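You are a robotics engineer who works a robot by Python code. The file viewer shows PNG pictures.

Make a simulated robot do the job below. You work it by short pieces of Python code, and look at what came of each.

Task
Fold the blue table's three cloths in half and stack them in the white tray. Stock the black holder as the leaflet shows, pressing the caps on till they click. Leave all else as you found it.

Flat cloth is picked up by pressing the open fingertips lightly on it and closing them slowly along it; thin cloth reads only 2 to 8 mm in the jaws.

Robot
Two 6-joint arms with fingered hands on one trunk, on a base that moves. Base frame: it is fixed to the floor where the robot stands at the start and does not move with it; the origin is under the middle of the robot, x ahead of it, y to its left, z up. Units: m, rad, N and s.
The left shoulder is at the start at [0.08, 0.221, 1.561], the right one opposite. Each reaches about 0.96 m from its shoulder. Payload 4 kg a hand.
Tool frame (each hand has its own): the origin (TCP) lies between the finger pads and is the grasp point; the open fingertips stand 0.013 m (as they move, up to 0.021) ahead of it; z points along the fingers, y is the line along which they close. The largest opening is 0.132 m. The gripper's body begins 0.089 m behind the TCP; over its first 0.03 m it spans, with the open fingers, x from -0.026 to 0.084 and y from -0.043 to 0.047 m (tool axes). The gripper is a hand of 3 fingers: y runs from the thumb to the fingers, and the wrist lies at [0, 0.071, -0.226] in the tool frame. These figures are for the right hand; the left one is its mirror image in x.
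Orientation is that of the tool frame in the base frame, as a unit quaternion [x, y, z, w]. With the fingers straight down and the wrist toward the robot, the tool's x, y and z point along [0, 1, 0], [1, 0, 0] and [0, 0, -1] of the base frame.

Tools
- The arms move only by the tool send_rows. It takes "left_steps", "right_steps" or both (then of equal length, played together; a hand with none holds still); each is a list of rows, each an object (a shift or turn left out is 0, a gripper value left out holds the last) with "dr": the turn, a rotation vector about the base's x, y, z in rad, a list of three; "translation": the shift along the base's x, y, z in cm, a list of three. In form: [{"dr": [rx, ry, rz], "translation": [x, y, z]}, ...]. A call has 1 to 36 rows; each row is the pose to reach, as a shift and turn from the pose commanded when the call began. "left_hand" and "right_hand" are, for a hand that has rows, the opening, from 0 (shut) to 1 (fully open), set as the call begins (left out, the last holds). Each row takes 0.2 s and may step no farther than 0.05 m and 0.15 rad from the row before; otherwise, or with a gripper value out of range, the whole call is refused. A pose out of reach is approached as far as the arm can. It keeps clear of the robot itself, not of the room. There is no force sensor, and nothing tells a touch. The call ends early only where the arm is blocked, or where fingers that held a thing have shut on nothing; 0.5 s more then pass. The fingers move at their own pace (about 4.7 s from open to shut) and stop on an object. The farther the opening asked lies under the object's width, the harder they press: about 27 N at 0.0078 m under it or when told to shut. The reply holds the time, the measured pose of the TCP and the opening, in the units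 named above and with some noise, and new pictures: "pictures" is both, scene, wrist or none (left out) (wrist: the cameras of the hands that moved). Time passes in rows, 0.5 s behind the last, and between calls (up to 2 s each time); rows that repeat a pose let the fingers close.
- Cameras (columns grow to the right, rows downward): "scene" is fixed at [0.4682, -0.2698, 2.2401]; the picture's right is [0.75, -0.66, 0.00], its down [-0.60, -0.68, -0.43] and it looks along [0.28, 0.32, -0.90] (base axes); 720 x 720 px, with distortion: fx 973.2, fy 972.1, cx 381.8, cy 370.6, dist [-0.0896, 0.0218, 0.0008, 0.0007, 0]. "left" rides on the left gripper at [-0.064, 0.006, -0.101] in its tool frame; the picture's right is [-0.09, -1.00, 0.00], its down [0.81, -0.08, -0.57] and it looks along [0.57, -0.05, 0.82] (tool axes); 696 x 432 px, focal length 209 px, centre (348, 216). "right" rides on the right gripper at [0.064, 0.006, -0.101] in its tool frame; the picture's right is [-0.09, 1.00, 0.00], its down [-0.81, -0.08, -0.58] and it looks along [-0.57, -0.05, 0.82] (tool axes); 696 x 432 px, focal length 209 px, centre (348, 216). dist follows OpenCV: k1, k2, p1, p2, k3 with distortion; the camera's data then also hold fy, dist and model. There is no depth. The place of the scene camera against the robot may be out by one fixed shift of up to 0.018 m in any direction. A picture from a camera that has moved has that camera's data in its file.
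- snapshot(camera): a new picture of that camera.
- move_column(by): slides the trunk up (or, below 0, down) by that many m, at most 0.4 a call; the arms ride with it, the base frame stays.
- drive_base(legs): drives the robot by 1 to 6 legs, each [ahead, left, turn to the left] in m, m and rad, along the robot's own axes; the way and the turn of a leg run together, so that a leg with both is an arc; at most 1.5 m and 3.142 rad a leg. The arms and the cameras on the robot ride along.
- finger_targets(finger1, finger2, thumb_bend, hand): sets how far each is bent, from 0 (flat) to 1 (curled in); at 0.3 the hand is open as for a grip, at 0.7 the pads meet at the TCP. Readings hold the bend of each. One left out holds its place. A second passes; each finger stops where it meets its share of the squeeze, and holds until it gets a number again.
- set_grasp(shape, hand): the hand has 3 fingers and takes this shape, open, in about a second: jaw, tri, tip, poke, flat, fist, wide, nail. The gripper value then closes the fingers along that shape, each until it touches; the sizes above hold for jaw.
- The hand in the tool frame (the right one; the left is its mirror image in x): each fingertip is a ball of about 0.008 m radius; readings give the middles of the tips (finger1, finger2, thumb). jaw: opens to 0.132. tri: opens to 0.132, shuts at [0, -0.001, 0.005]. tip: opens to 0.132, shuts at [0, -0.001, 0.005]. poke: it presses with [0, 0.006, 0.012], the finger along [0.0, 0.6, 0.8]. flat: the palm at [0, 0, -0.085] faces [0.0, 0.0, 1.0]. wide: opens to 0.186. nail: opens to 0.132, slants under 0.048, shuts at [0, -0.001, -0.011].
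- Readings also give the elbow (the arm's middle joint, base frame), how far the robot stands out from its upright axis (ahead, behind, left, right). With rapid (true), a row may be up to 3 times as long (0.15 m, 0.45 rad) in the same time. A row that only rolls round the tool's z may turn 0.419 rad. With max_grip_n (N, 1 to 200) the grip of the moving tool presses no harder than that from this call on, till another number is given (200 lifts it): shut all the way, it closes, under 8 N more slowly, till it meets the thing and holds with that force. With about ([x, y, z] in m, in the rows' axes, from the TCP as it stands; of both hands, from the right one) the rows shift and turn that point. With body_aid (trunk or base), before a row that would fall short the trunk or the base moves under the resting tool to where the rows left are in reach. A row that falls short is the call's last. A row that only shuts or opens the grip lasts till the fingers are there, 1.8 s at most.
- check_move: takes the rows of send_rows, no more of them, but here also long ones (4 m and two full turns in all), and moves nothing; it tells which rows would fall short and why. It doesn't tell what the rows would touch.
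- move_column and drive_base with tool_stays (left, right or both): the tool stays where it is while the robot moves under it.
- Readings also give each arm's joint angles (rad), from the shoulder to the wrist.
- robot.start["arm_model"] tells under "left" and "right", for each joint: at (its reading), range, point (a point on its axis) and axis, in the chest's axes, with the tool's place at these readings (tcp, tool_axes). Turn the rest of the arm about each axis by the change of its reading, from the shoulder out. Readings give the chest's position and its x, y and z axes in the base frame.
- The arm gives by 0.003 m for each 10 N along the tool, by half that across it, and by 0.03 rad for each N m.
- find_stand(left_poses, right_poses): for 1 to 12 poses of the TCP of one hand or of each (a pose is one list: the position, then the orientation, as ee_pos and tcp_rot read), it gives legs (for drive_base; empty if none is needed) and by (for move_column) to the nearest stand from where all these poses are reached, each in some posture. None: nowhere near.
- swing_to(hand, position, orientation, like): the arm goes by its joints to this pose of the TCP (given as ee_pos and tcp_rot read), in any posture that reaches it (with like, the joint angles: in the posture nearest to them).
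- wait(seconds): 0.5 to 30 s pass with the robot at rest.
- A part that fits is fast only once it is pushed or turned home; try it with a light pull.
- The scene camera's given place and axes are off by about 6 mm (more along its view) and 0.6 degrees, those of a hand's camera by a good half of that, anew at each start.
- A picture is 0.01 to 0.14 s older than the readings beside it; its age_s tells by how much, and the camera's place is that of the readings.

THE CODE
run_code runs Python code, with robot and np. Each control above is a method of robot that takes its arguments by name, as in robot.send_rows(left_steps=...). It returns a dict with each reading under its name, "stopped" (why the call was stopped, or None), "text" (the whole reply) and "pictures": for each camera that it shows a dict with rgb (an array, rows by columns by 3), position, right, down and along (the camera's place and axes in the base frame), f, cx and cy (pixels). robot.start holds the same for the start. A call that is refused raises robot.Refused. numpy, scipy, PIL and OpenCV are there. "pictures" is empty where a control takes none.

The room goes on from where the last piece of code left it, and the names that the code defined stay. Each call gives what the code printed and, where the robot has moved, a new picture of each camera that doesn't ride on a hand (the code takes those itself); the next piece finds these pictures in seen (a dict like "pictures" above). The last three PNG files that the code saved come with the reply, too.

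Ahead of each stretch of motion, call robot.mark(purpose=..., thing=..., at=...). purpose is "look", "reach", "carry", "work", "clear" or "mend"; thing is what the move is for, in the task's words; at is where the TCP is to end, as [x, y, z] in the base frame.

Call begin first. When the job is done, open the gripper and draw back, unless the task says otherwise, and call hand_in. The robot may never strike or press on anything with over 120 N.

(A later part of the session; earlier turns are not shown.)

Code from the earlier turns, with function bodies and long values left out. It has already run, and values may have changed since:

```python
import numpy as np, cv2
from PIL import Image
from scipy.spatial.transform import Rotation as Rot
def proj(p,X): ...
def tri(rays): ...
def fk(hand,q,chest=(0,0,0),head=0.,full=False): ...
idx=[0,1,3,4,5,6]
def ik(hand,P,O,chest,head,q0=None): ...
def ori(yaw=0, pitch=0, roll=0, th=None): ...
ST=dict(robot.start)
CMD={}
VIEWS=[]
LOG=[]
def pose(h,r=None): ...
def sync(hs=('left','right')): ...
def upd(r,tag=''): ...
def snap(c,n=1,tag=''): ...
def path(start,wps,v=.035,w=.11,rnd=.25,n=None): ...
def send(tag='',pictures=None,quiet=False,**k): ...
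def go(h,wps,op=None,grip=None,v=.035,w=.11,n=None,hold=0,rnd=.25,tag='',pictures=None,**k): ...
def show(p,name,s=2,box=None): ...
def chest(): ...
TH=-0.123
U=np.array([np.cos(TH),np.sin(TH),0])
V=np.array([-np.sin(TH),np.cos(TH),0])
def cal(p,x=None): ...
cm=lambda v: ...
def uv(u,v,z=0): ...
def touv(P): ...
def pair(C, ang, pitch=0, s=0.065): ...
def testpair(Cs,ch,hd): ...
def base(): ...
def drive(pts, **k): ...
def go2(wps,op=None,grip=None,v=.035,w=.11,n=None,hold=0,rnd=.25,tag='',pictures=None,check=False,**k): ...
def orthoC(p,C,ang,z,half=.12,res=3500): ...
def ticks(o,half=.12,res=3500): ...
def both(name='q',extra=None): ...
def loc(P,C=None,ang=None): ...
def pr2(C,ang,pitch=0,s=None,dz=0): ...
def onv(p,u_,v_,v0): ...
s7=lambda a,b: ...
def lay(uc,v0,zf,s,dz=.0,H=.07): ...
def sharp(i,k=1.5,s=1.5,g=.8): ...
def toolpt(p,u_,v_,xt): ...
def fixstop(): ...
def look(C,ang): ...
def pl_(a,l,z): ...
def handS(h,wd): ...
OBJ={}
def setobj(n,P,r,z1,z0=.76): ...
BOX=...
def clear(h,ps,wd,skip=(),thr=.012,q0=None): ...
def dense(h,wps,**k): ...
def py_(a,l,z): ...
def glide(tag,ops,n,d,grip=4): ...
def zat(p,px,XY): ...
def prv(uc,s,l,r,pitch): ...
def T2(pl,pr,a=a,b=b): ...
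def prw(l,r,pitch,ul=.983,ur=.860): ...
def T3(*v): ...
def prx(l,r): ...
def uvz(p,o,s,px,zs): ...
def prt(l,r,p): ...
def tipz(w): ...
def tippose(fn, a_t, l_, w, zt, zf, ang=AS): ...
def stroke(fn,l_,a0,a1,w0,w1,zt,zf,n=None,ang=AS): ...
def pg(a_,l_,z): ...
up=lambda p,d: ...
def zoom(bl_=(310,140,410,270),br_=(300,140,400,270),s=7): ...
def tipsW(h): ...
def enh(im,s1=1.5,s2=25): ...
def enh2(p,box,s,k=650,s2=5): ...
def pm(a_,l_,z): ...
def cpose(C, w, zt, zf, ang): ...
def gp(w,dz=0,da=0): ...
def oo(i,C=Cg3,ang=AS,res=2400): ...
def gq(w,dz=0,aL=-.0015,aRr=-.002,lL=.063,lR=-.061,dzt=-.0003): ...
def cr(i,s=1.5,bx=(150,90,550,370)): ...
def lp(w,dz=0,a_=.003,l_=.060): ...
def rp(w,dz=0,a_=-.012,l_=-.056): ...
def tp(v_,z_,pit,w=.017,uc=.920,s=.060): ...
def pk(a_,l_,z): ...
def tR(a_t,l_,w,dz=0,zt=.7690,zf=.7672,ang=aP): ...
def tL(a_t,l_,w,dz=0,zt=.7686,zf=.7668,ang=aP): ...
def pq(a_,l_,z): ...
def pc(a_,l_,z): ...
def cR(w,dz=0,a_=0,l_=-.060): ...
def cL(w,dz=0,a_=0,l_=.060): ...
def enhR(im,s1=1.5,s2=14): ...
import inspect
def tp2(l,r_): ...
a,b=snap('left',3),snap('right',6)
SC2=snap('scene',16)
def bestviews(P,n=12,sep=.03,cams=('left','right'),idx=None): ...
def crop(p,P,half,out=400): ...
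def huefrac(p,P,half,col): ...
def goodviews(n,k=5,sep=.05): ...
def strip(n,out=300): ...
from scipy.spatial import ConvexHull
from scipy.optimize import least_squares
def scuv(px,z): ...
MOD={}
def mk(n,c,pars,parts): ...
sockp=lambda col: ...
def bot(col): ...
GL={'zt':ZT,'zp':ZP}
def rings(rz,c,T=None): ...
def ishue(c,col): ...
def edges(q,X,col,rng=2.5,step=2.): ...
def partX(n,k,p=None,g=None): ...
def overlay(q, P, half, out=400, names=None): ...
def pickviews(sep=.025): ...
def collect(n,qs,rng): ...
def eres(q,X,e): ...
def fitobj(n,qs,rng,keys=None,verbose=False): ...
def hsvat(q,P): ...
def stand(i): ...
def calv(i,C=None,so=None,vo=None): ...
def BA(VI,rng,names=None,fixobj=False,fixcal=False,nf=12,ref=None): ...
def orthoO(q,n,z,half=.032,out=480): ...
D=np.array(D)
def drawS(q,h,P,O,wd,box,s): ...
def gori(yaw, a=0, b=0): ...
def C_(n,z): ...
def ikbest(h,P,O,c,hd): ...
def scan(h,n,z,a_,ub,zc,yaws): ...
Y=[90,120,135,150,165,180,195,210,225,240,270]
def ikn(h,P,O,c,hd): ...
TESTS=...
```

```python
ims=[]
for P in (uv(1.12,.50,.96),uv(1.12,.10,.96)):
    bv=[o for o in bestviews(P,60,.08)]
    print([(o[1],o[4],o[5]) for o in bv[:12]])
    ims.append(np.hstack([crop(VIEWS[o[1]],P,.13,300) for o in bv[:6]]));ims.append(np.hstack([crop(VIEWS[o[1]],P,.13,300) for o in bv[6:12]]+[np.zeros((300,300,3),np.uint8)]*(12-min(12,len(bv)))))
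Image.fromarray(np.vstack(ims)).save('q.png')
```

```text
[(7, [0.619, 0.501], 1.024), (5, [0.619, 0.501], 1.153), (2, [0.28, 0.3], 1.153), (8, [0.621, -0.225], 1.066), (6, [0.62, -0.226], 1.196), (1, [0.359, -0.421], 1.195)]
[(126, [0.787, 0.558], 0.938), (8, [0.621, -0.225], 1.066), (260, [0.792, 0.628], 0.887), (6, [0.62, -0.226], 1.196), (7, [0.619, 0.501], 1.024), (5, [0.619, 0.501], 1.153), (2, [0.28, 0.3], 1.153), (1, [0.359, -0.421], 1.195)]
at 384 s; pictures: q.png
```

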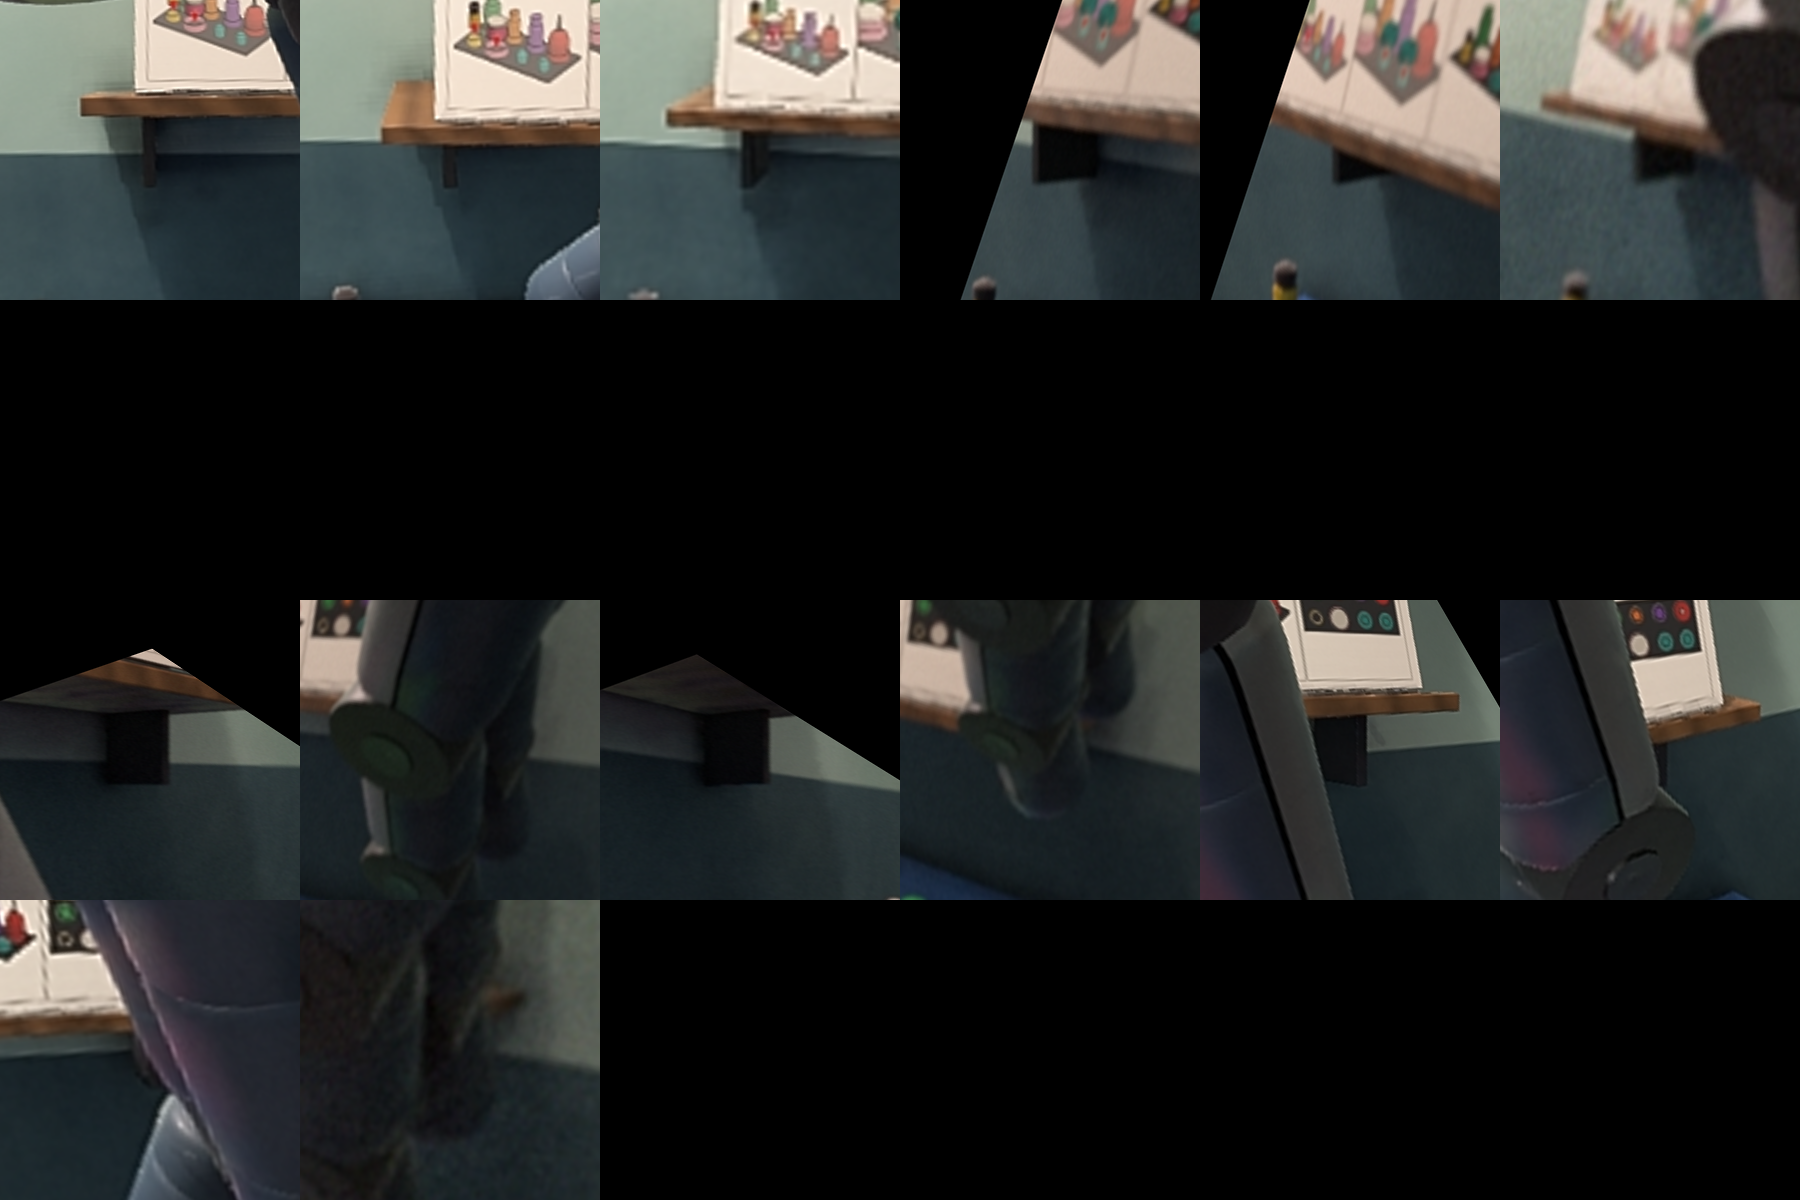

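```python
def cropray(p,P,half,out,px):
    q=cal(p);d=(np.array(P)-q['position']);al=d/np.linalg.norm(d);r_=np.cross(al,[0,0,1.]);r_/=np.linalg.norm(r_);dn=np.cross(al,r_)
    X=np.array(P)+(px[0]/(out-1)*2-1)*half*r_+(px[1]/(out-1)*2-1)*half*dn;d=X-q['position'];return q['position'],d/np.linalg.norm(d)
PL,PR=uv(1.12,.50,.96),uv(1.12,.10,.96)
for nm,P,o in[('brL',PL,[(7,(150,187)),(8,(135,183)),(5,(150,188))]),('brR',PR,[(126,(166,183)),(7,(160,186)),(260,(166,183))]),('shL',PL,[(7,(81,114)),(5,(83,142)),(2,(68,124)),(1,(42,108))]),('shR',PR,[(7,(259,110)),(5,(260,120))])]:
    X,e=tri([cropray(VIEWS[i],P,.13,300,px) for i,px in o]);print(nm,touv(X),X[2].round(4),np.round(e,4))
print('shelf top corners',uvz(SC2,(290,280),4.5,(1397,556),[1.01]),uvz(SC2,(150,0),4.5,(1097,708),[1.01]))
```

```text
brL [1.1042 0.4996] 0.9308 [0.0009 0.0012 0.0003]
brR [1.101  0.1035] 0.9305 [0.0009 0.0003 0.0007]
shL [1.0412 0.549 ] 0.9966 [0.0011 0.0005 0.0014 0.002 ]
shR [1.0356 0.053 ] 0.996 [0.0001 0.0001]
shelf top corners [[1.034, 0.051]] [[1.037, 0.548]]
at 384 s; pictures: none, as the robot has not moved
```

```python
BOX['shelf']=((1.035,1.18),(0.05,0.55),(0.992,1.012));BOX['brL']=((1.10,1.18),(.493,.507),(.93,.995));BOX['brR']=((1.10,1.18),(.096,.11),(.93,.995))
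BOX['holder']=((.820,.946),(.11,.37),(.76,.7682));BOX['tray']=((0.808,1.034),(0.492,0.628),(0.76,0.795))
OBJ.clear()
def syncobj(n):
    p=MOD[n]['p'];c=uv(p['u'],p['v'],0);dz=p.get('dz',0)
    if n.endswith('sock'): setobj(n,c,p['R'],p['zt'])
    elif n.startswith('peg'): setobj(n,c,p['R'],p['zt'])
    elif n.endswith('bottle'): setobj(n,c,p['R'],p['z1']+.003+dz);setobj(n+'_n',c,p['Rn'],p['z4']+dz)
    elif n=='blower': setobj(n,c,.024,.825+dz);setobj(n+'_n',c,.008,.868+dz)
    elif n=='vial': setobj(n,c,.0118,.82+dz)
    else: setobj(n,c,p['R'],p['zt']+dz,.76+dz)
for n in MOD: syncobj(n)
robot.mark(purpose='reach',thing='purple bottle',at=[float(x) for x in uv(.71,.23,.875)])
r=drive([(uv(.28,1.0,0),base()[1]),(uv(.315,.29,0),TH)])
print(r['text'][:600])
for h in('left','right'): print(touv(pose(h)[0]),pose(h)[0][2])
```

```text
legs [[0.005, -0.536, 0.0], [0.585, -0.53, 1.57]] -> [0.3173 0.302 ] -0.11546121297541696 t 390.8 None
clock: 390.8
left_ee_pos: [0.7617, 0.3746, 0.8758]
left_tcp_rot: [-0.665, 0.745, -0.034, 0.028]
left_width: 0.0172
left_shape: jaw
left_bend: [0.65, 0.65, 0.65]
left_fingertips: [[-0.0118, 0.0173, 0.0046], [0.0123, 0.0164, 0.0049], [0.0001, -0.0185, 0.0042]]
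left_joint angles: [-0.262, -0.375, 0.0, 2.304, -0.199, -1.168, -2.873]
left_elbow: [0.362, 0.507, 1.01]
right_ee_pos: [0.7473, 0.2531, 0.8755]
right_tcp_rot: [-0.665, 0.746, -0.033, 0.028]
right_width: 0.0168
right_shape: jaw
right_bend: [0.65, 0.65, 0.65]
right_fingertips: [[0.0112, 0.0162, 0.0052], [-0.0118, 0.0169, 0.0056], [0.0004, -0
[0.71   0.4652] 0.8758
[0.7106 0.3429] 0.8755
at 391 s; pictures: scene
```

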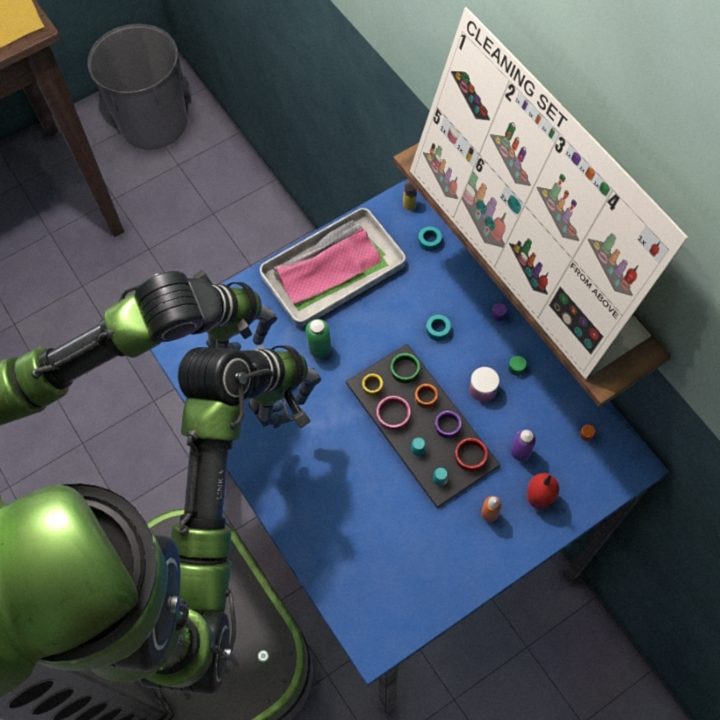

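```python
def gpose(c,z,R_,yaw,a_=0):
    # TCP pose whose three tips close on an upright cylinder of radius R_ at c; z is the tips' mean height
    O=gori(yaw,a_);dt=R_+.008;df=np.sqrt(dt**2-.012**2);yax=(dt-df)/2/np.cos(np.radians(a_))-.0004
    g=np.array([0,yax,.0045]);P=np.array([c[0],c[1],0])-O@g;P[2]=z-(O@np.array([0,-.0004,.0045]))[2]
    return P,O
def gw(R_,a_=0): dt=R_+.008;return (dt+np.sqrt(dt**2-.012**2))/np.cos(np.radians(a_))-.017
def armS(h,q,ch):
    P,O,pts=fk(h,q,ch[0],ch[1],True);w=pts[5];el=pts[3];f=(w-el)/np.linalg.norm(w-el);j7=O@np.array([0,.64,-.77]);ax=np.cross(f,j7);ax/=np.linalg.norm(ax)+1e-9
    S=[np.r_[w+t*ax,.043] for t in(-.018,0,.018)]+[np.r_[w-t*f,.043] for t in np.arange(.05,.36,.04)]
    return np.array(S)
def allS(h,P,O,wd,q,ch,held=None):
    S=handS(h,wd);S=np.r_[S[:-4],S[-3:]];S[-4,3]=.038
    if held is not None: S=np.r_[S,held]
    return np.r_[np.c_[S[:,:3]@O.T+P,S[:,3]],armS(h,q,ch)]
def plan(h,ps,wd,skip=(),held=None,ch=None,q0=None,thr=.010,other=True):
    ch=ch or chest();q=np.array(ST[h+'_joint angles'] if q0 is None else q0);res={};em=0;mm=9;j6=-9
    o='left' if h=='right' else 'right';SO=None
    if other is True: SO=allS(o,*CMD[o],ST[o+'_width'],np.array(ST[o+'_joint angles']),chest())
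    elif other is not False: SO=other
    for i,(P,O) in enumerate(ps):
        q,e,m=ik(h,P,O,ch[0],ch[1],q);em=max(em,e);mm=min(mm,m);j6=max(j6,q[5])
        S=allS(h,P,O,wd,q,ch,held);X=S[:,:3];r=S[:,3];T=np.stack([X@U,X@V,X[:,2]],1);D={}
        for n,(c,R_,z0,z1) in OBJ.items():
            dr=np.linalg.norm(X[:,:2]-c,axis=1)-R_;dz=np.maximum(X[:,2]-z1,z0-X[:,2]);D[n]=np.where((dr>0)&(dz>0),np.hypot(dr,dz),np.maximum(dr,dz))-r
        for n,b_ in BOX.items():
            b_=np.array(b_);e=np.maximum(b_[:,0]-T,T-b_[:,1]);D[n]=np.where(e.max(1)>0,np.linalg.norm(np.maximum(e,0),axis=1),e.max(1))-r
        D['table']=X[:,2]-r-.7608
        if SO is not None: D['other']=(np.linalg.norm(X[:,None]-SO[None,:,:3],axis=2)-SO[None,:,3]).min(1)-r-.03
        for n,d in D.items():
            if n in skip: continue
            k=d.argmin()
            if d[k]<res.get(n,(9,))[0]: res[n]=(round(float(d[k]),4),i,int(k))
    print(h,'ik err %.4f margin %.2f j6max %.2f'%(em,mm,j6),q[idx].round(2),{n:v for n,v in res.items() if v[0]<thr});return q
def dn(start,wps,n=24,**k): return [start]+path(start,wps,n=n,**k)
def Cn(n): return C_(n,0)
CH=(chest()[0]+[0,0,-.095],chest()[1])
GP=gpose(Cn('pbottle'),.805,.0159,158);GG=gpose(Cn('gbottle'),.815,.0188,200)
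print(gw(.0159),gw(.0133),gw(.0188))
hovR=up(GP,.075+.095);hovL=up(GG,.085+.095)
qR=plan('right',dn(CMD['right'],[(uv(.80,.27,.95),gori(170,3)),hovR]),.05)
qL=plan('left',dn(CMD['left'],[(uv(.73,.462,.95),gori(188,3)),hovL]),.056,other=False)
plan('right',dn(up(GP,.075),[GP],8),.047,ch=CH,q0=qR,other=False);plan('left',dn(up(GG,.085),[GG],8),.054,ch=CH,q0=qL,other=False)
```

```text
0.027569059001318855 0.021898011251274954 0.03376330528120025
right ik err 0.0000 margin 0.28 j6max -1.41 [-0.1   0.51  1.59 -0.31 -1.47 -2.72] {'shelf': (-0.0086, 24, 29), 'leaflet': (-0.0073, 24, 31), 'other': (-0.0227, 0, 44)}
left ik err 0.0000 margin 0.12 j6max -1.17 [-0.27  0.19  2.15 -0.38 -1.73 -2.71] {}
right ik err 0.0000 margin 0.28 j6max -1.29 [-0.1   0.45  1.47 -0.32 -1.29 -2.66] {'pbottle': (0.0078, 6, 24), 'shelf': (0.0053, 0, 37)}
left ik err 0.0000 margin 0.27 j6max -1.50 [-0.27  0.07  2.02 -0.38 -1.5  -2.62] {'gbottle': (0.0082, 6, 24)}
at 391 s; pictures: none, as the robot has not moved
```

```python
qL=plan('left',[CMD['left']],.017,ch=CH,other=False);qR=plan('right',[CMD['right']],.017,ch=CH,other=False)
GP=gpose(Cn('pbottle'),.805,.0159,160,8)
W=[(uv(.80,.245,.895),gori(170,6)),(uv(.93,.135,.885),gori(162,8)),up(GP,.062),up(GP,.02),GP]
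plan('right',dn(CMD['right'],W,40),.047,ch=CH,q0=qR,other=False,thr=.02);
```

```text
left ik err 0.0000 margin 0.06 j6max -1.50 [-0.26 -0.24  2.5  -0.18 -1.5  -2.94] {}
right ik err 0.0000 margin 0.35 j6max -1.66 [-0.85  0.05  2.21 -0.56 -1.66 -2.52] {}
right ik err 0.0000 margin 0.28 j6max -1.17 [-0.12  0.36  1.56 -0.38 -1.17 -2.65] {'pbottle': (0.0073, 38, 24), 'pbottle_n': (0.0121, 36, 24)}
at 391 s; pictures: none, as the robot has not moved
```

```python
def fl(P): return [float(x) for x in P]
robot.mark(purpose='reach',thing='purple bottle',at=fl(GP[0]))
r=upd(robot.move_column(by=-.095,tool_stays='both'),'col');print(r['stopped'],chest());sync()
for h in('left','right'): print(touv(pose(h)[0]),pose(h)[0][2])
plan('right',dn(CMD['right'],W,40),.047,thr=.015)
r=go('right',W,op=.047/.132,v=.032,rnd=.25,tag='reach pbottle')
b=snap('right',4);show(b,'q',2)
```

```text
None (array([0.3535, 0.2598, 1.2785]), np.float64(-0.11546121297541696))
[0.7111 0.4645] 0.8758
[0.7119 0.342 ] 0.8758
right ik err 0.0000 margin 0.28 j6max -1.17 [-0.12  0.36  1.57 -0.38 -1.17 -2.65] {'pbottle': (0.0073, 38, 24), 'pbottle_n': (0.0121, 36, 24), 'other': (-0.0247, 0, 44)}
right t=397.4 P [ 0.9917 -0.0095  0.8089] err mm [-0.9  0.2 -0.5] rot [-0.006  0.     0.004] w 0.0464 q [-0.13  0.34  1.6  -0.39 -1.18 -2.66] stop None
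at 397 s; pictures: scene, q.png
```

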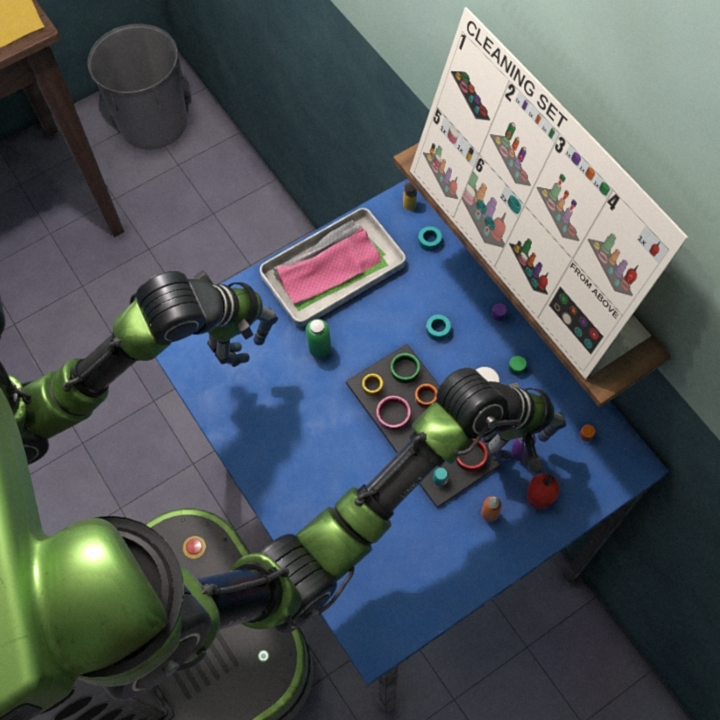

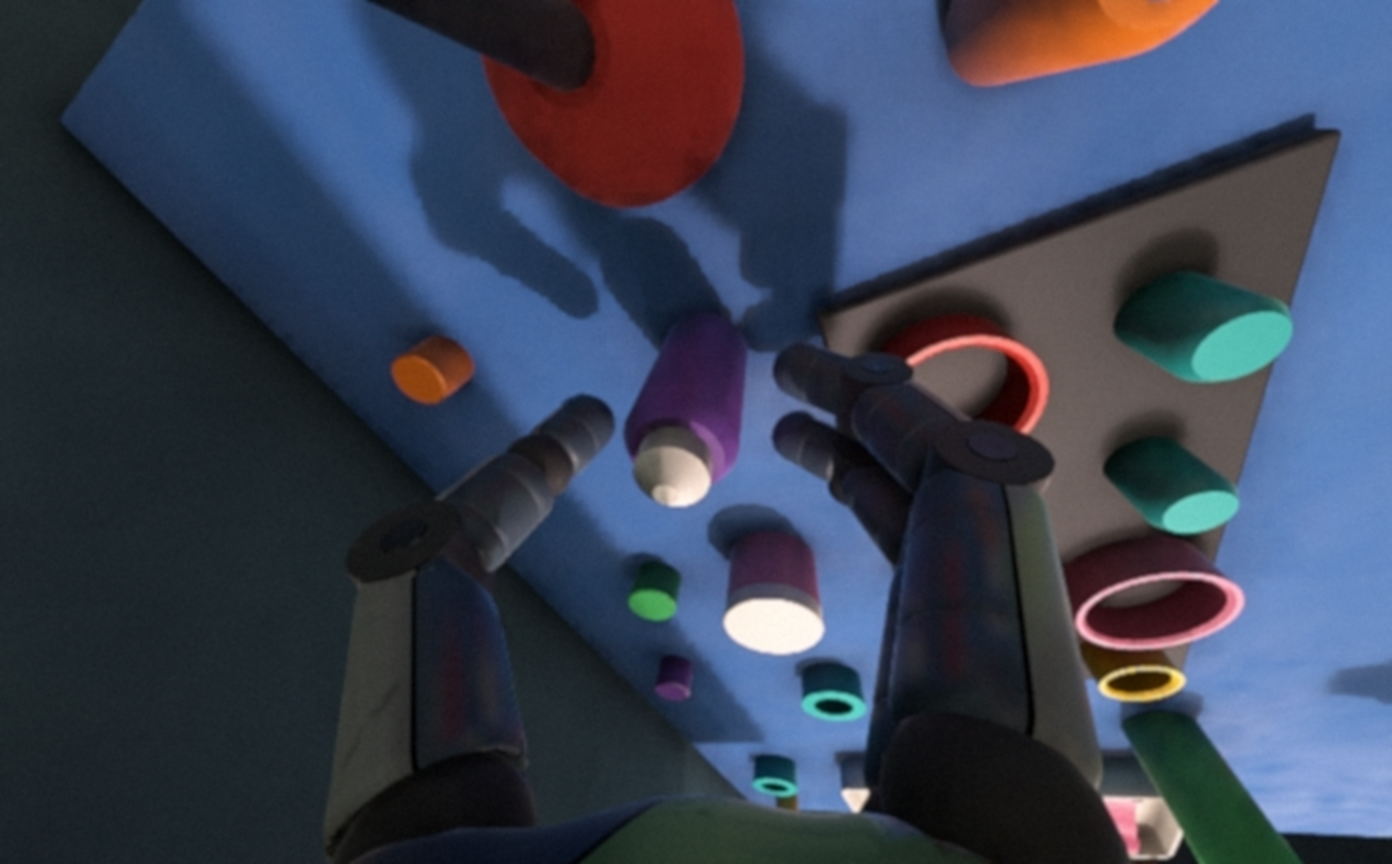

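```python
def movecam(q,x):
    q=dict(q);Rb=Rot.from_rotvec(x[3:]).as_matrix();q['position']=q['position']+x[:3]
    for k in('right','down','along'): q[k]=Rb@q[k]
    return q
STATIC=['gsock','osock','psock','rsock','ysock','ksock','peg1','peg2']
def locate(p,names,at=None,verbose=True):
    # refine the hand camera's pose on things that have not moved; returns the corrected view
    q0=cal(p);x=np.zeros(6)
    for rng in(3.5,2,1.5):
        q=movecam(q0,x);ob=[(partX(n,k),e) for n in names for _,k,e in collect(n,{0:q},rng)]
        def f(x):
            q=movecam(q0,x);r=np.concatenate([eres(q,X,e) for X,e in ob]);r=np.sign(r)*.5*np.sqrt(np.log1p((r/.5)**2))/.9
            return np.r_[r,x[:3]/.001,x[3:]/.004]
        s_=least_squares(f,x,x_scale=.001);x=s_.x
    at=p['tool'][0] if at is None else at;sh=x[:3]+np.cross(x[3:],at-q0['position'])
    if verbose: print('cam corr at tcp (u,v,z) mm',(np.array([sh@U,sh@V,sh[2]])*1e3).round(2),'rot mrad',(x[3:]*1e3).round(1),'n',len(s_.fun),'med',np.median(np.abs(s_.fun)).round(2))
    return movecam(q0,x),sh
q,sh=locate(b,[n for n in MOD])
Image.fromarray(overlay(q,uv(.93,.15,.79),.14,900)).save('q.png')
robot.mark(purpose='reach',thing='purple bottle',at=fl(GP[0]))
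r=go('right',[GP],op=0,grip=9,n=1,tag='close pbottle')
print(ST['right_fingertips'],ST['right_bend'])
```

```text
cam corr at tcp (u,v,z) mm [ 1.5  -0.1   0.32] rot mrad [-0.5 -1.8  0.8] n 472 med 0.24
right t=399.0 P [ 0.9919 -0.0091  0.809 ] err mm [-0.7  0.6 -0.4] rot [-0.006  0.     0.004] w 0.0256 q [-0.13  0.34  1.6  -0.39 -1.18 -2.66] stop None
[[0.0118, 0.0216, 0.0048], [-0.0122, 0.0196, 0.005], [0.0005, -0.0211, 0.0044]] [0.62, 0.63, 0.62]
at 399 s; pictures: scene, q.png
```

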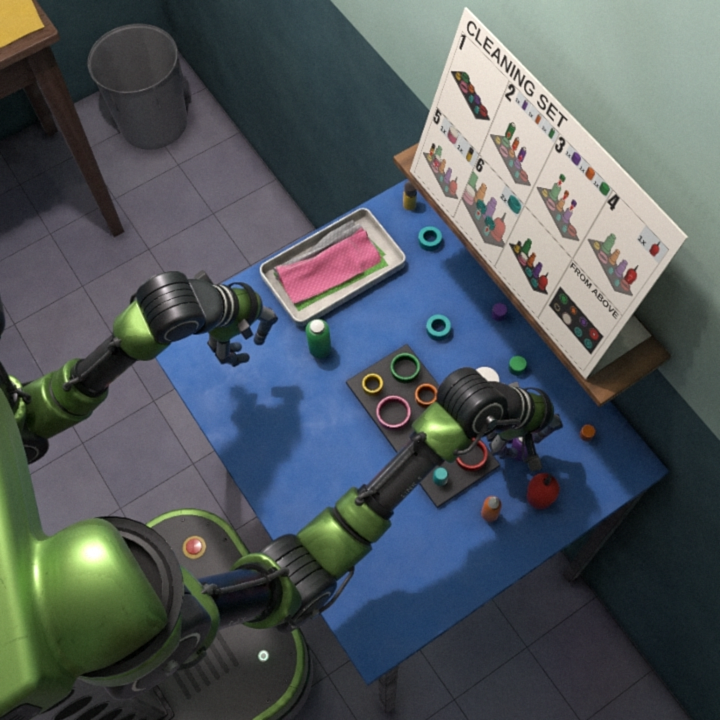

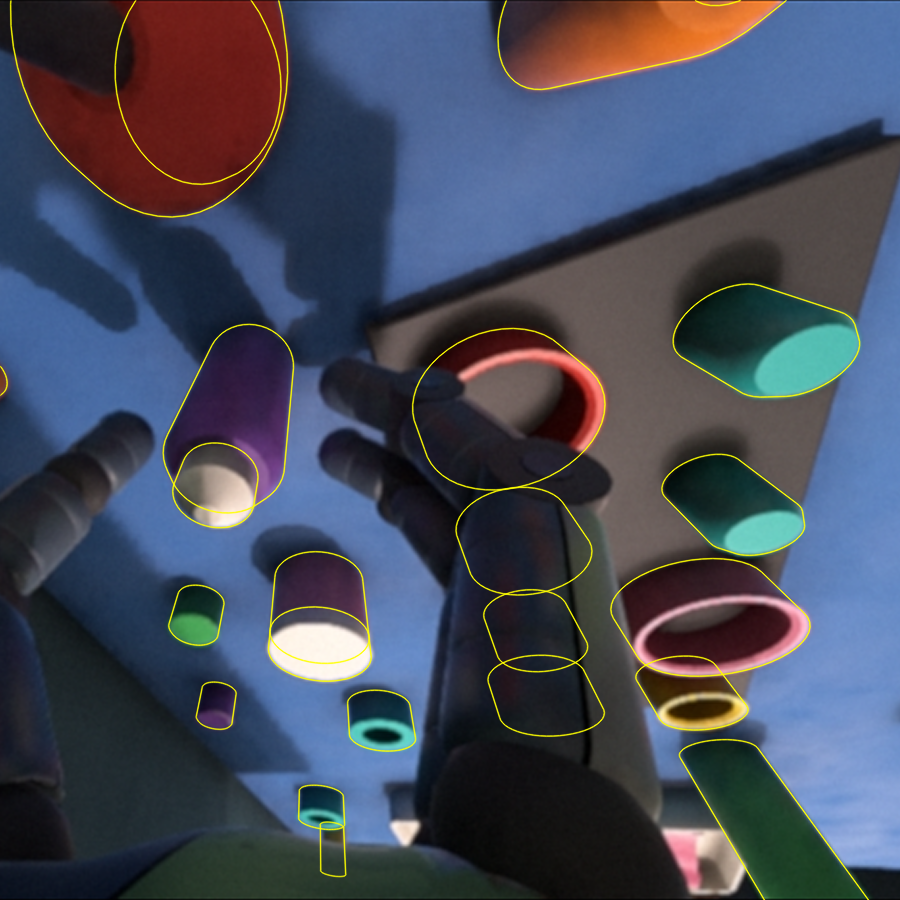

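```python
HELD={}
def objX(n,k,B,Rb):
    p=MOD[n]['p'];X=rings(MOD[n]['parts'][k][1](p,GL),np.zeros(3))-[0,0,GL['zt']];return X@Rb.T+B
def fitpose(n,q,B,Rb,sz=.0004,st=.02,verbose=True):
    # B: centre of the part's underside, Rb: its axes
    x=np.zeros(5)
    def T(x): return B+x[:3],Rot.from_rotvec([x[3],x[4],0]).as_matrix()@Rb
    for rng in(3.5,2,1.5):
        ob=[(k,edges(q,objX(n,k,*T(x)),MOD[n]['parts'][k][0],rng,1.)) for k in range(len(MOD[n]['parts']))];ob=[o for o in ob if o[1]]
        if not ob: print('no edges');return B,Rb
        def f(x):
            r=np.concatenate([eres(q,objX(n,k,*T(x)),e) for k,e in ob]);r=np.sign(r)*.5*np.sqrt(np.log1p((r/.5)**2))/.6
            return np.r_[r,x[:2]/.004,x[2]/sz,x[3:]/st]
        s_=least_squares(f,x,x_scale=.001);x=s_.x
    B2,R2=T(x)
    if verbose: print(n,'base',touv(B2).round(4),B2[2].round(4),'shift mm',(np.array([x[:3]@U,x[:3]@V,x[2]])*1e3).round(2),'lean (u,v) deg',np.degrees([R2[:,2]@U,R2[:,2]@V]).round(1),'n',len(s_.fun),'med',np.median(np.abs(s_.fun)).round(2))
    return B2,R2
def camT(q): return np.array(q['position']),np.array([q['right'],q['down'],q['along']]).T
def sethold(h,n,q,B,Rb): c,Rc=camT(q);HELD[h]=(n,Rc.T@(B-c),Rc.T@Rb)
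def gethold(h,q): n,b_,r_=HELD[h];c,Rc=camT(q);return c+Rc@b_,Rc@r_
def drawheld(q,n,B,Rb,half=.05,out=700,names=None):
    P=B+Rb[:,2]*.02;im=overlay(q,P,half,out,names or STATIC);w=proj(q,P)[0];s_=q['f']*half/((P-q['position'])@q['along']);sc_=out/(2*s_)
    for k in range(len(MOD[n]['parts'])):
        z=(proj(q,objX(n,k,B,Rb))-w)*sc_+out/2;z=z[ConvexHull(z).vertices];cv2.polylines(im,[(z*16).astype(np.int32)],True,(0,255,255),1,cv2.LINE_AA,4)
    return im
def others(*n): return [m for m in MOD if m not in n and not MOD[m].get('gone')]
def grabbed(h,n):
    p=snap(h,4);q,sh=locate(p,others(n));B,Rb=fitpose(n,q,C_(n,GL['zt']),np.eye(3),sz=.0002,st=.012);sethold(h,n,q,B,Rb);MOD[n]['gone']=True
    OBJ.pop(n,None);OBJ.pop(n+'_n',None)
    Image.fromarray(drawheld(q,n,B,Rb)).save('g.png');return q,B,Rb,sh
def heldS(h,B,Rb,R_,H_):
    P,O=pose(h);return np.array([np.r_[O.T@(B+Rb[:,2]*t-P),R_] for t in np.linspace(R_*.5,max(H_-R_*.5,R_*.5),4)])
def target(h,B,Rb,Bt,dyaw=0,level=True):
    # commanded pose that brings the part's underside centre to Bt, upright, after a turn about the vertical
    P,O=CMD[h];ax=np.cross(Rb[:,2],[0,0,1.]) if level else np.zeros(3)
    Rm=Rot.from_euler('z',dyaw,degrees=True).as_matrix()@Rot.from_rotvec(ax).as_matrix()
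    return Bt+Rm@(P-B),Rm@O
q,B,Rb,sh=grabbed('right','pbottle')
HS=heldS('right',B,Rb,.016,.075)
TG=target('right',B,Rb,C_('psock',.7866+.006),5)
W=[up(CMD['right'],.02),up(CMD['right'],.042),up(TG,.012),TG]
W[1]=(W[1][0]+uv(-.012,.014,0),W[1][1])
plan('right',dn(CMD['right'],W,30),.026,held=HS,thr=.012);
```

```text
cam corr at tcp (u,v,z) mm [ 1.58 -0.02  0.18] rot mrad [ 0.3 -1.7  0.8] n 423 med 0.26
pbottle base [0.9836 0.1125] 0.7609 shift mm [-2.14  0.22  0.03] lean (u,v) deg [-0.8  0.9] n 46 med 0.31
right ik err 0.0000 margin 0.34 j6max -1.18 [-0.34  0.26  1.81 -0.43 -1.37 -2.6 ] {'psock': (-0.0016, 30, 44), 'rsock': (0.0116, 18, 44), 'table': (-0.0075, 0, 44)}
at 399 s; pictures: g.png
```

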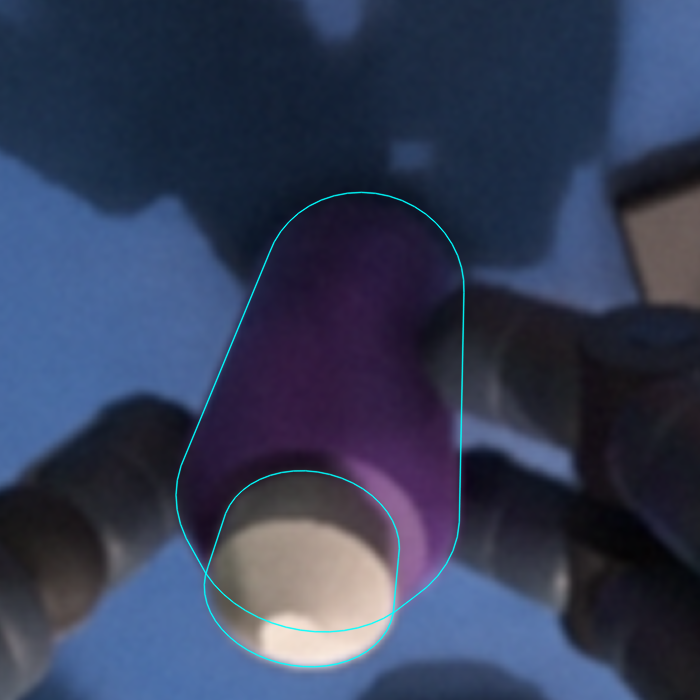

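```python
TG=target('right',B,Rb,C_('psock',.7866+.006),5,level=False)
W=[up(CMD['right'],.02),up(CMD['right'],.044),up(TG,.014),TG];W[1]=(W[1][0]+uv(-.012,.014,0),W[1][1])
robot.mark(purpose='carry',thing='purple bottle',at=fl(TG[0]-[0,0,.0245]))
r=go('right',W,v=.026,rnd=.25,tag='carry pbottle')
def over(h,sock,refit=True,st=.015):
    n=HELD[h][0];p=snap(h,6);q,sh=locate(p,others(n));B,Rb=gethold(h,q)
    print('predicted off (u,v) mm',((touv(B)-touv(Cn(sock)))*1e3).round(2),'z',B[2].round(4),'lean',np.degrees([Rb[:,2]@U,Rb[:,2]@V]).round(1))
    if refit: B,Rb=fitpose(n,q,B,Rb,sz=.0004,st=st);print('measured off (u,v) mm',((touv(B)-touv(Cn(sock)))*1e3).round(2))
    Image.fromarray(drawheld(q,n,B,Rb,.055,900)).save('g.png');return q,B,Rb
q,B,Rb=over('right','psock')
```

```text
right t=401.3 P [0.9341 0.0985 0.84  ] err mm [-0.6  0.8 -1.1] rot [-0.005  0.001 -0.006] w 0.0248 q [-0.36  0.24  1.83 -0.47 -1.36 -2.58] stop None
cam corr at tcp (u,v,z) mm [ 1.39  0.03 -0.34] rot mrad [ 1.  -5.2 -0. ] n 348 med 0.31
predicted off (u,v) mm [-0.09  0.24] z 0.7912 lean [-1.   0.8]
pbottle base [0.9142 0.2123] 0.7911 shift mm [ 1.32  0.29 -0.15] lean (u,v) deg [-1.8  0.5] n 65 med 0.28
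measured off (u,v) mm [1.22 0.53]
at 401 s; pictures: scene, g.png
```

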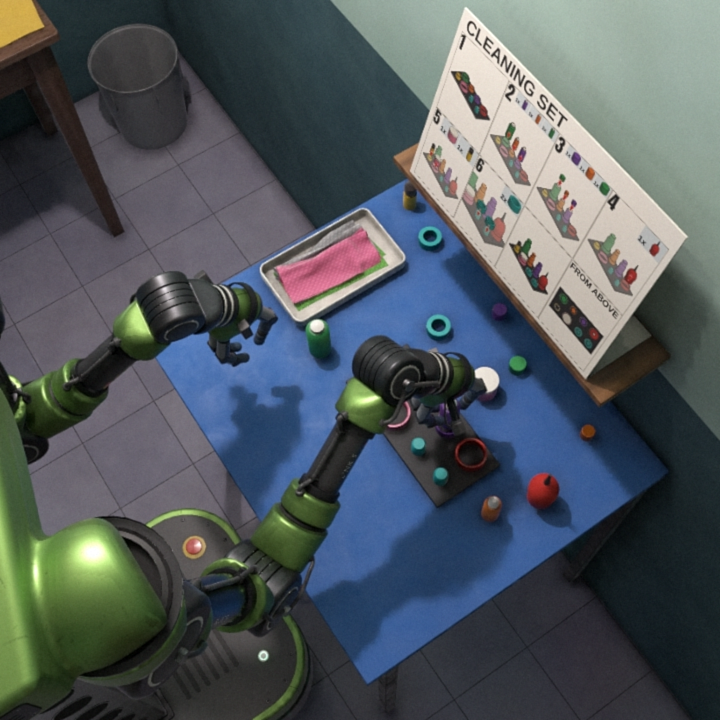

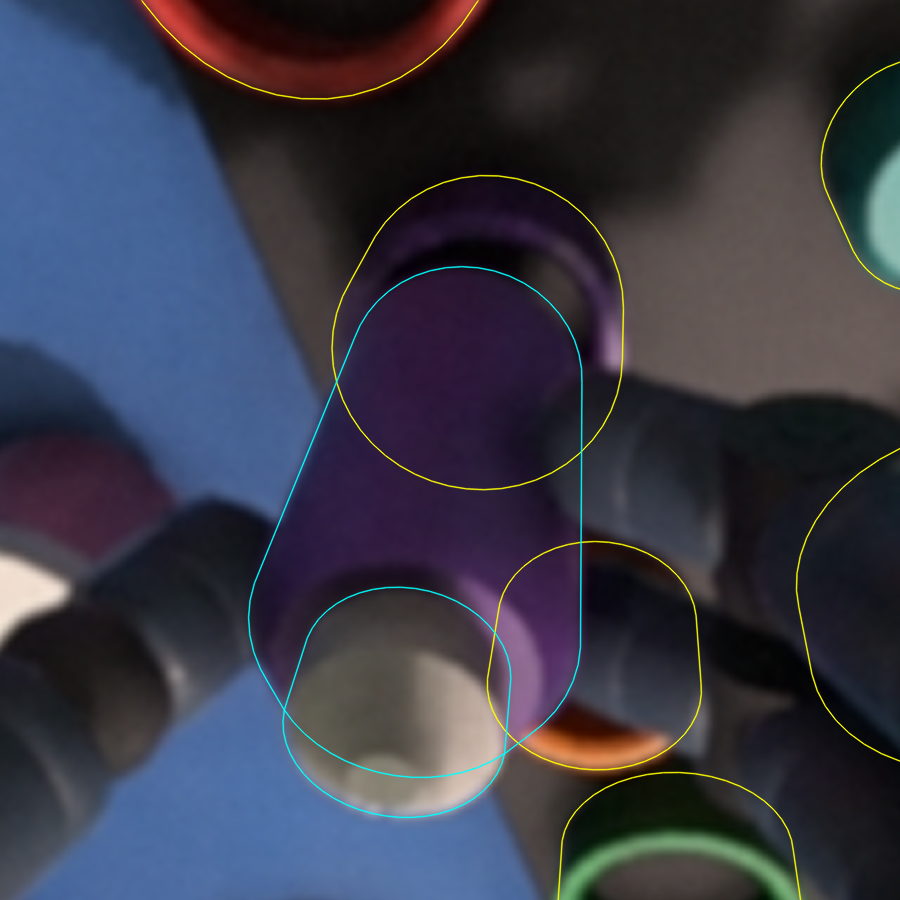

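```python
def seat(h,sock,B,Rb,n=7,level=False,dz=-.0005,tag=''):
    T1=target(h,B,Rb,C_(sock,GL['zp']+dz),0,level);T0=(np.r_[T1[0][:2],CMD[h][0][2]-.002],T1[1])
    ps=[T0]+path(T0,[T1],n=n-1)
    return send(tag,**{h:ps})
r=seat('right','psock',B,Rb,tag='seat pbottle')
q,B,Rb=over('right','psock')
```

```text
right t=403.0 P [0.9332 0.0986 0.8176] err mm [-0.2  1.3 -0.2] rot [-0.004 -0.001 -0.004] w 0.0248 q [-0.36  0.22  1.79 -0.48 -1.31 -2.56] stop None
cam corr at tcp (u,v,z) mm [ 1.35 -0.14 -0.04] rot mrad [ 1.4 -5.1  0.6] n 318 med 0.31
predicted off (u,v) mm [-1.04  0.31] z 0.7691 lean [-1.   0.8]
pbottle base [0.9141 0.2123] 0.7688 shift mm [ 2.24  0.16 -0.22] lean (u,v) deg [-2.6  0.6] n 54 med 0.29
measured off (u,v) mm [1.2  0.47]
at 403 s; pictures: scene, g.png
```

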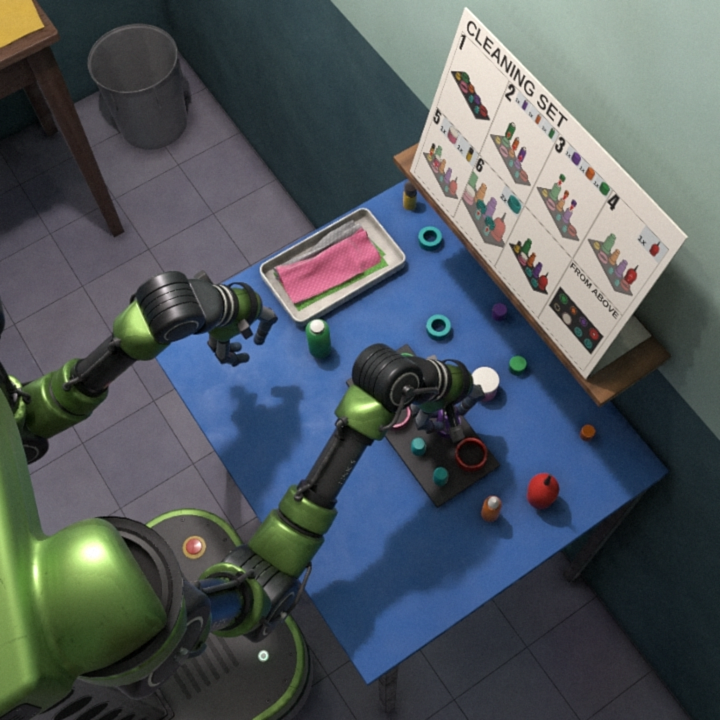

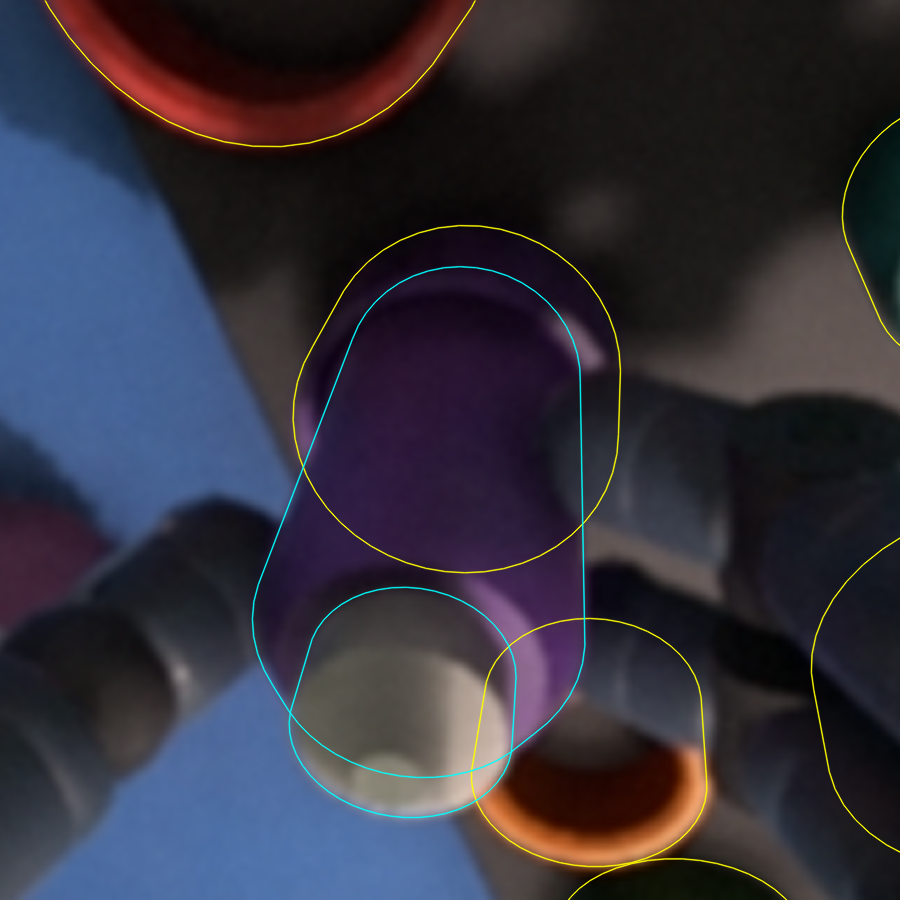

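```python
def placed(n,sock,dz=None):
    p=MOD[n]['p'];s_=MOD[sock]['p'];dz=GL['zp']-GL['zt'] if dz is None else dz
    OBJ.pop(n,None);OBJ.pop(n+'_n',None);c=uv(s_['u'],s_['v'],0)
    if n.endswith('bottle'): setobj(n,c,p['R'],p['z1']+.003+dz);setobj(n+'_n',c,p['Rn'],p['z4']+dz)
    elif n=='blower': setobj(n,c,.024,.825+dz);setobj(n+'_n',c,.008,.868+dz)
    elif n=='vial': setobj(n,c,.0118,.82+dz)
    else: setobj(n,c,p['R'],p['zt']+dz)
placed('pbottle','psock')
def mv(ps,d): return (ps[0]+np.array(d),ps[1])
for yaw in(135,150,165):
    GO=gpose(Cn('obottle')-.0012*U,.797,.0133,yaw,4)
    W=[mv(CMD['right'],uv(-.002,-.006,.016)),mv(CMD['right'],uv(-.012,-.05,.045)),mv(GO,uv(.002,.012,.058)),up(GO,.022),GO]
    plan('right',dn(CMD['right'],W,40),.042,thr=.015);
```

```text
right ik err 0.0000 margin 0.30 j6max -1.30 [-0.08  0.17  1.83 -0.57 -1.46 -2.36] {'obottle': (0.006, 37, 24), 'obottle_n': (0.0091, 34, 24), 'pbottle': (0.0025, 4, 12), 'pbottle_n': (0.0087, 3, 12)}
right ik err 0.0000 margin 0.30 j6max -1.30 [-0.04  0.13  1.87 -0.4  -1.34 -2.61] {'obottle': (0.0064, 36, 24), 'obottle_n': (0.0104, 33, 24), 'blower': (0.0089, 40, 28), 'pbottle': (0.0024, 4, 12), 'pbottle_n': (0.0086, 4, 12)}
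right ik err 0.0000 margin 0.11 j6max -1.27 [ 0.01  0.11  1.9  -0.19 -1.27 -2.89] {'obottle': (0.0068, 37, 24), 'obottle_n': (0.0119, 36, 24), 'blower': (0.0061, 40, 28), 'pbottle': (0.0024, 4, 12), 'pbottle_n': (0.0086, 4, 12)}
at 403 s; pictures: none, as the robot has not moved
```

```python
def rel(h,W,op,grip=None,v=.03,rnd=.2,tag='',**k):
    ps=[CMD[h]]+path(CMD[h],W,v,.11,rnd);return send(tag,**{h:ps,h+'_hand':op,'max_grip_n':grip},**k)
def tooloff(h,n):
    # where the part's axis stands in the tool frame at the tips' level, by the camera
    p=snap(h,4);q,sh=locate(p,others(n));B,Rb=fitpose(n,q,C_(n,GL['zt']),np.eye(3),sz=.0002,st=.003)
    P,O=pose(h);P=P+sh;t=(.0045-(O.T@(B-P))[2])/(O.T@Rb[:,2])[2];x=O.T@(B+t*Rb[:,2]-P);print('axis in tool mm',(x*1e3).round(1));return x,q,B
GO=gpose(Cn('obottle')-.0012*U,.797,.0133,140,4)
W=[up(CMD['right'],.026),mv(CMD['right'],uv(-.008,-.04,.052)),mv(GO,uv(.002,.012,.056)),up(GO,.022),GO]
plan('right',dn(CMD['right'],W,40),.042,thr=.015)
robot.mark(purpose='reach',thing='orange bottle',at=fl(GO[0]))
r=rel('right',W,.042/.132,tag='reach obottle')
x,q,B=tooloff('right','obottle');show(q,'q',2)
```

```text
right ik err 0.0000 margin 0.32 j6max -1.30 [-0.07  0.16  1.84 -0.52 -1.42 -2.44] {'obottle': (0.0061, 37, 24), 'obottle_n': (0.0093, 34, 24), 'blower': (0.0137, 40, 28), 'pbottle': (0.0021, 5, 12), 'pbottle_n': (0.008, 6, 12)}
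right t=407.0 P [ 0.883  -0.0496  0.8006] err mm [-0.5  0.6 -0.9] rot [ 0.002 -0.002  0.002] w 0.0416 q [-0.07  0.14  1.86 -0.51 -1.42 -2.44] stop None
cam corr at tcp (u,v,z) mm [ 0.73  0.11 -0.08] rot mrad [ 0.2 -0.9  0.2] n 259 med 0.26
obottle base [0.8833 0.0593] 0.7607 shift mm [-0.03  0.04 -0.1 ] lean (u,v) deg [-0.  0.] n 52 med 0.23
axis in tool mm [-0.1  0.3  4.5]
at 407 s; pictures: scene, q.png
```

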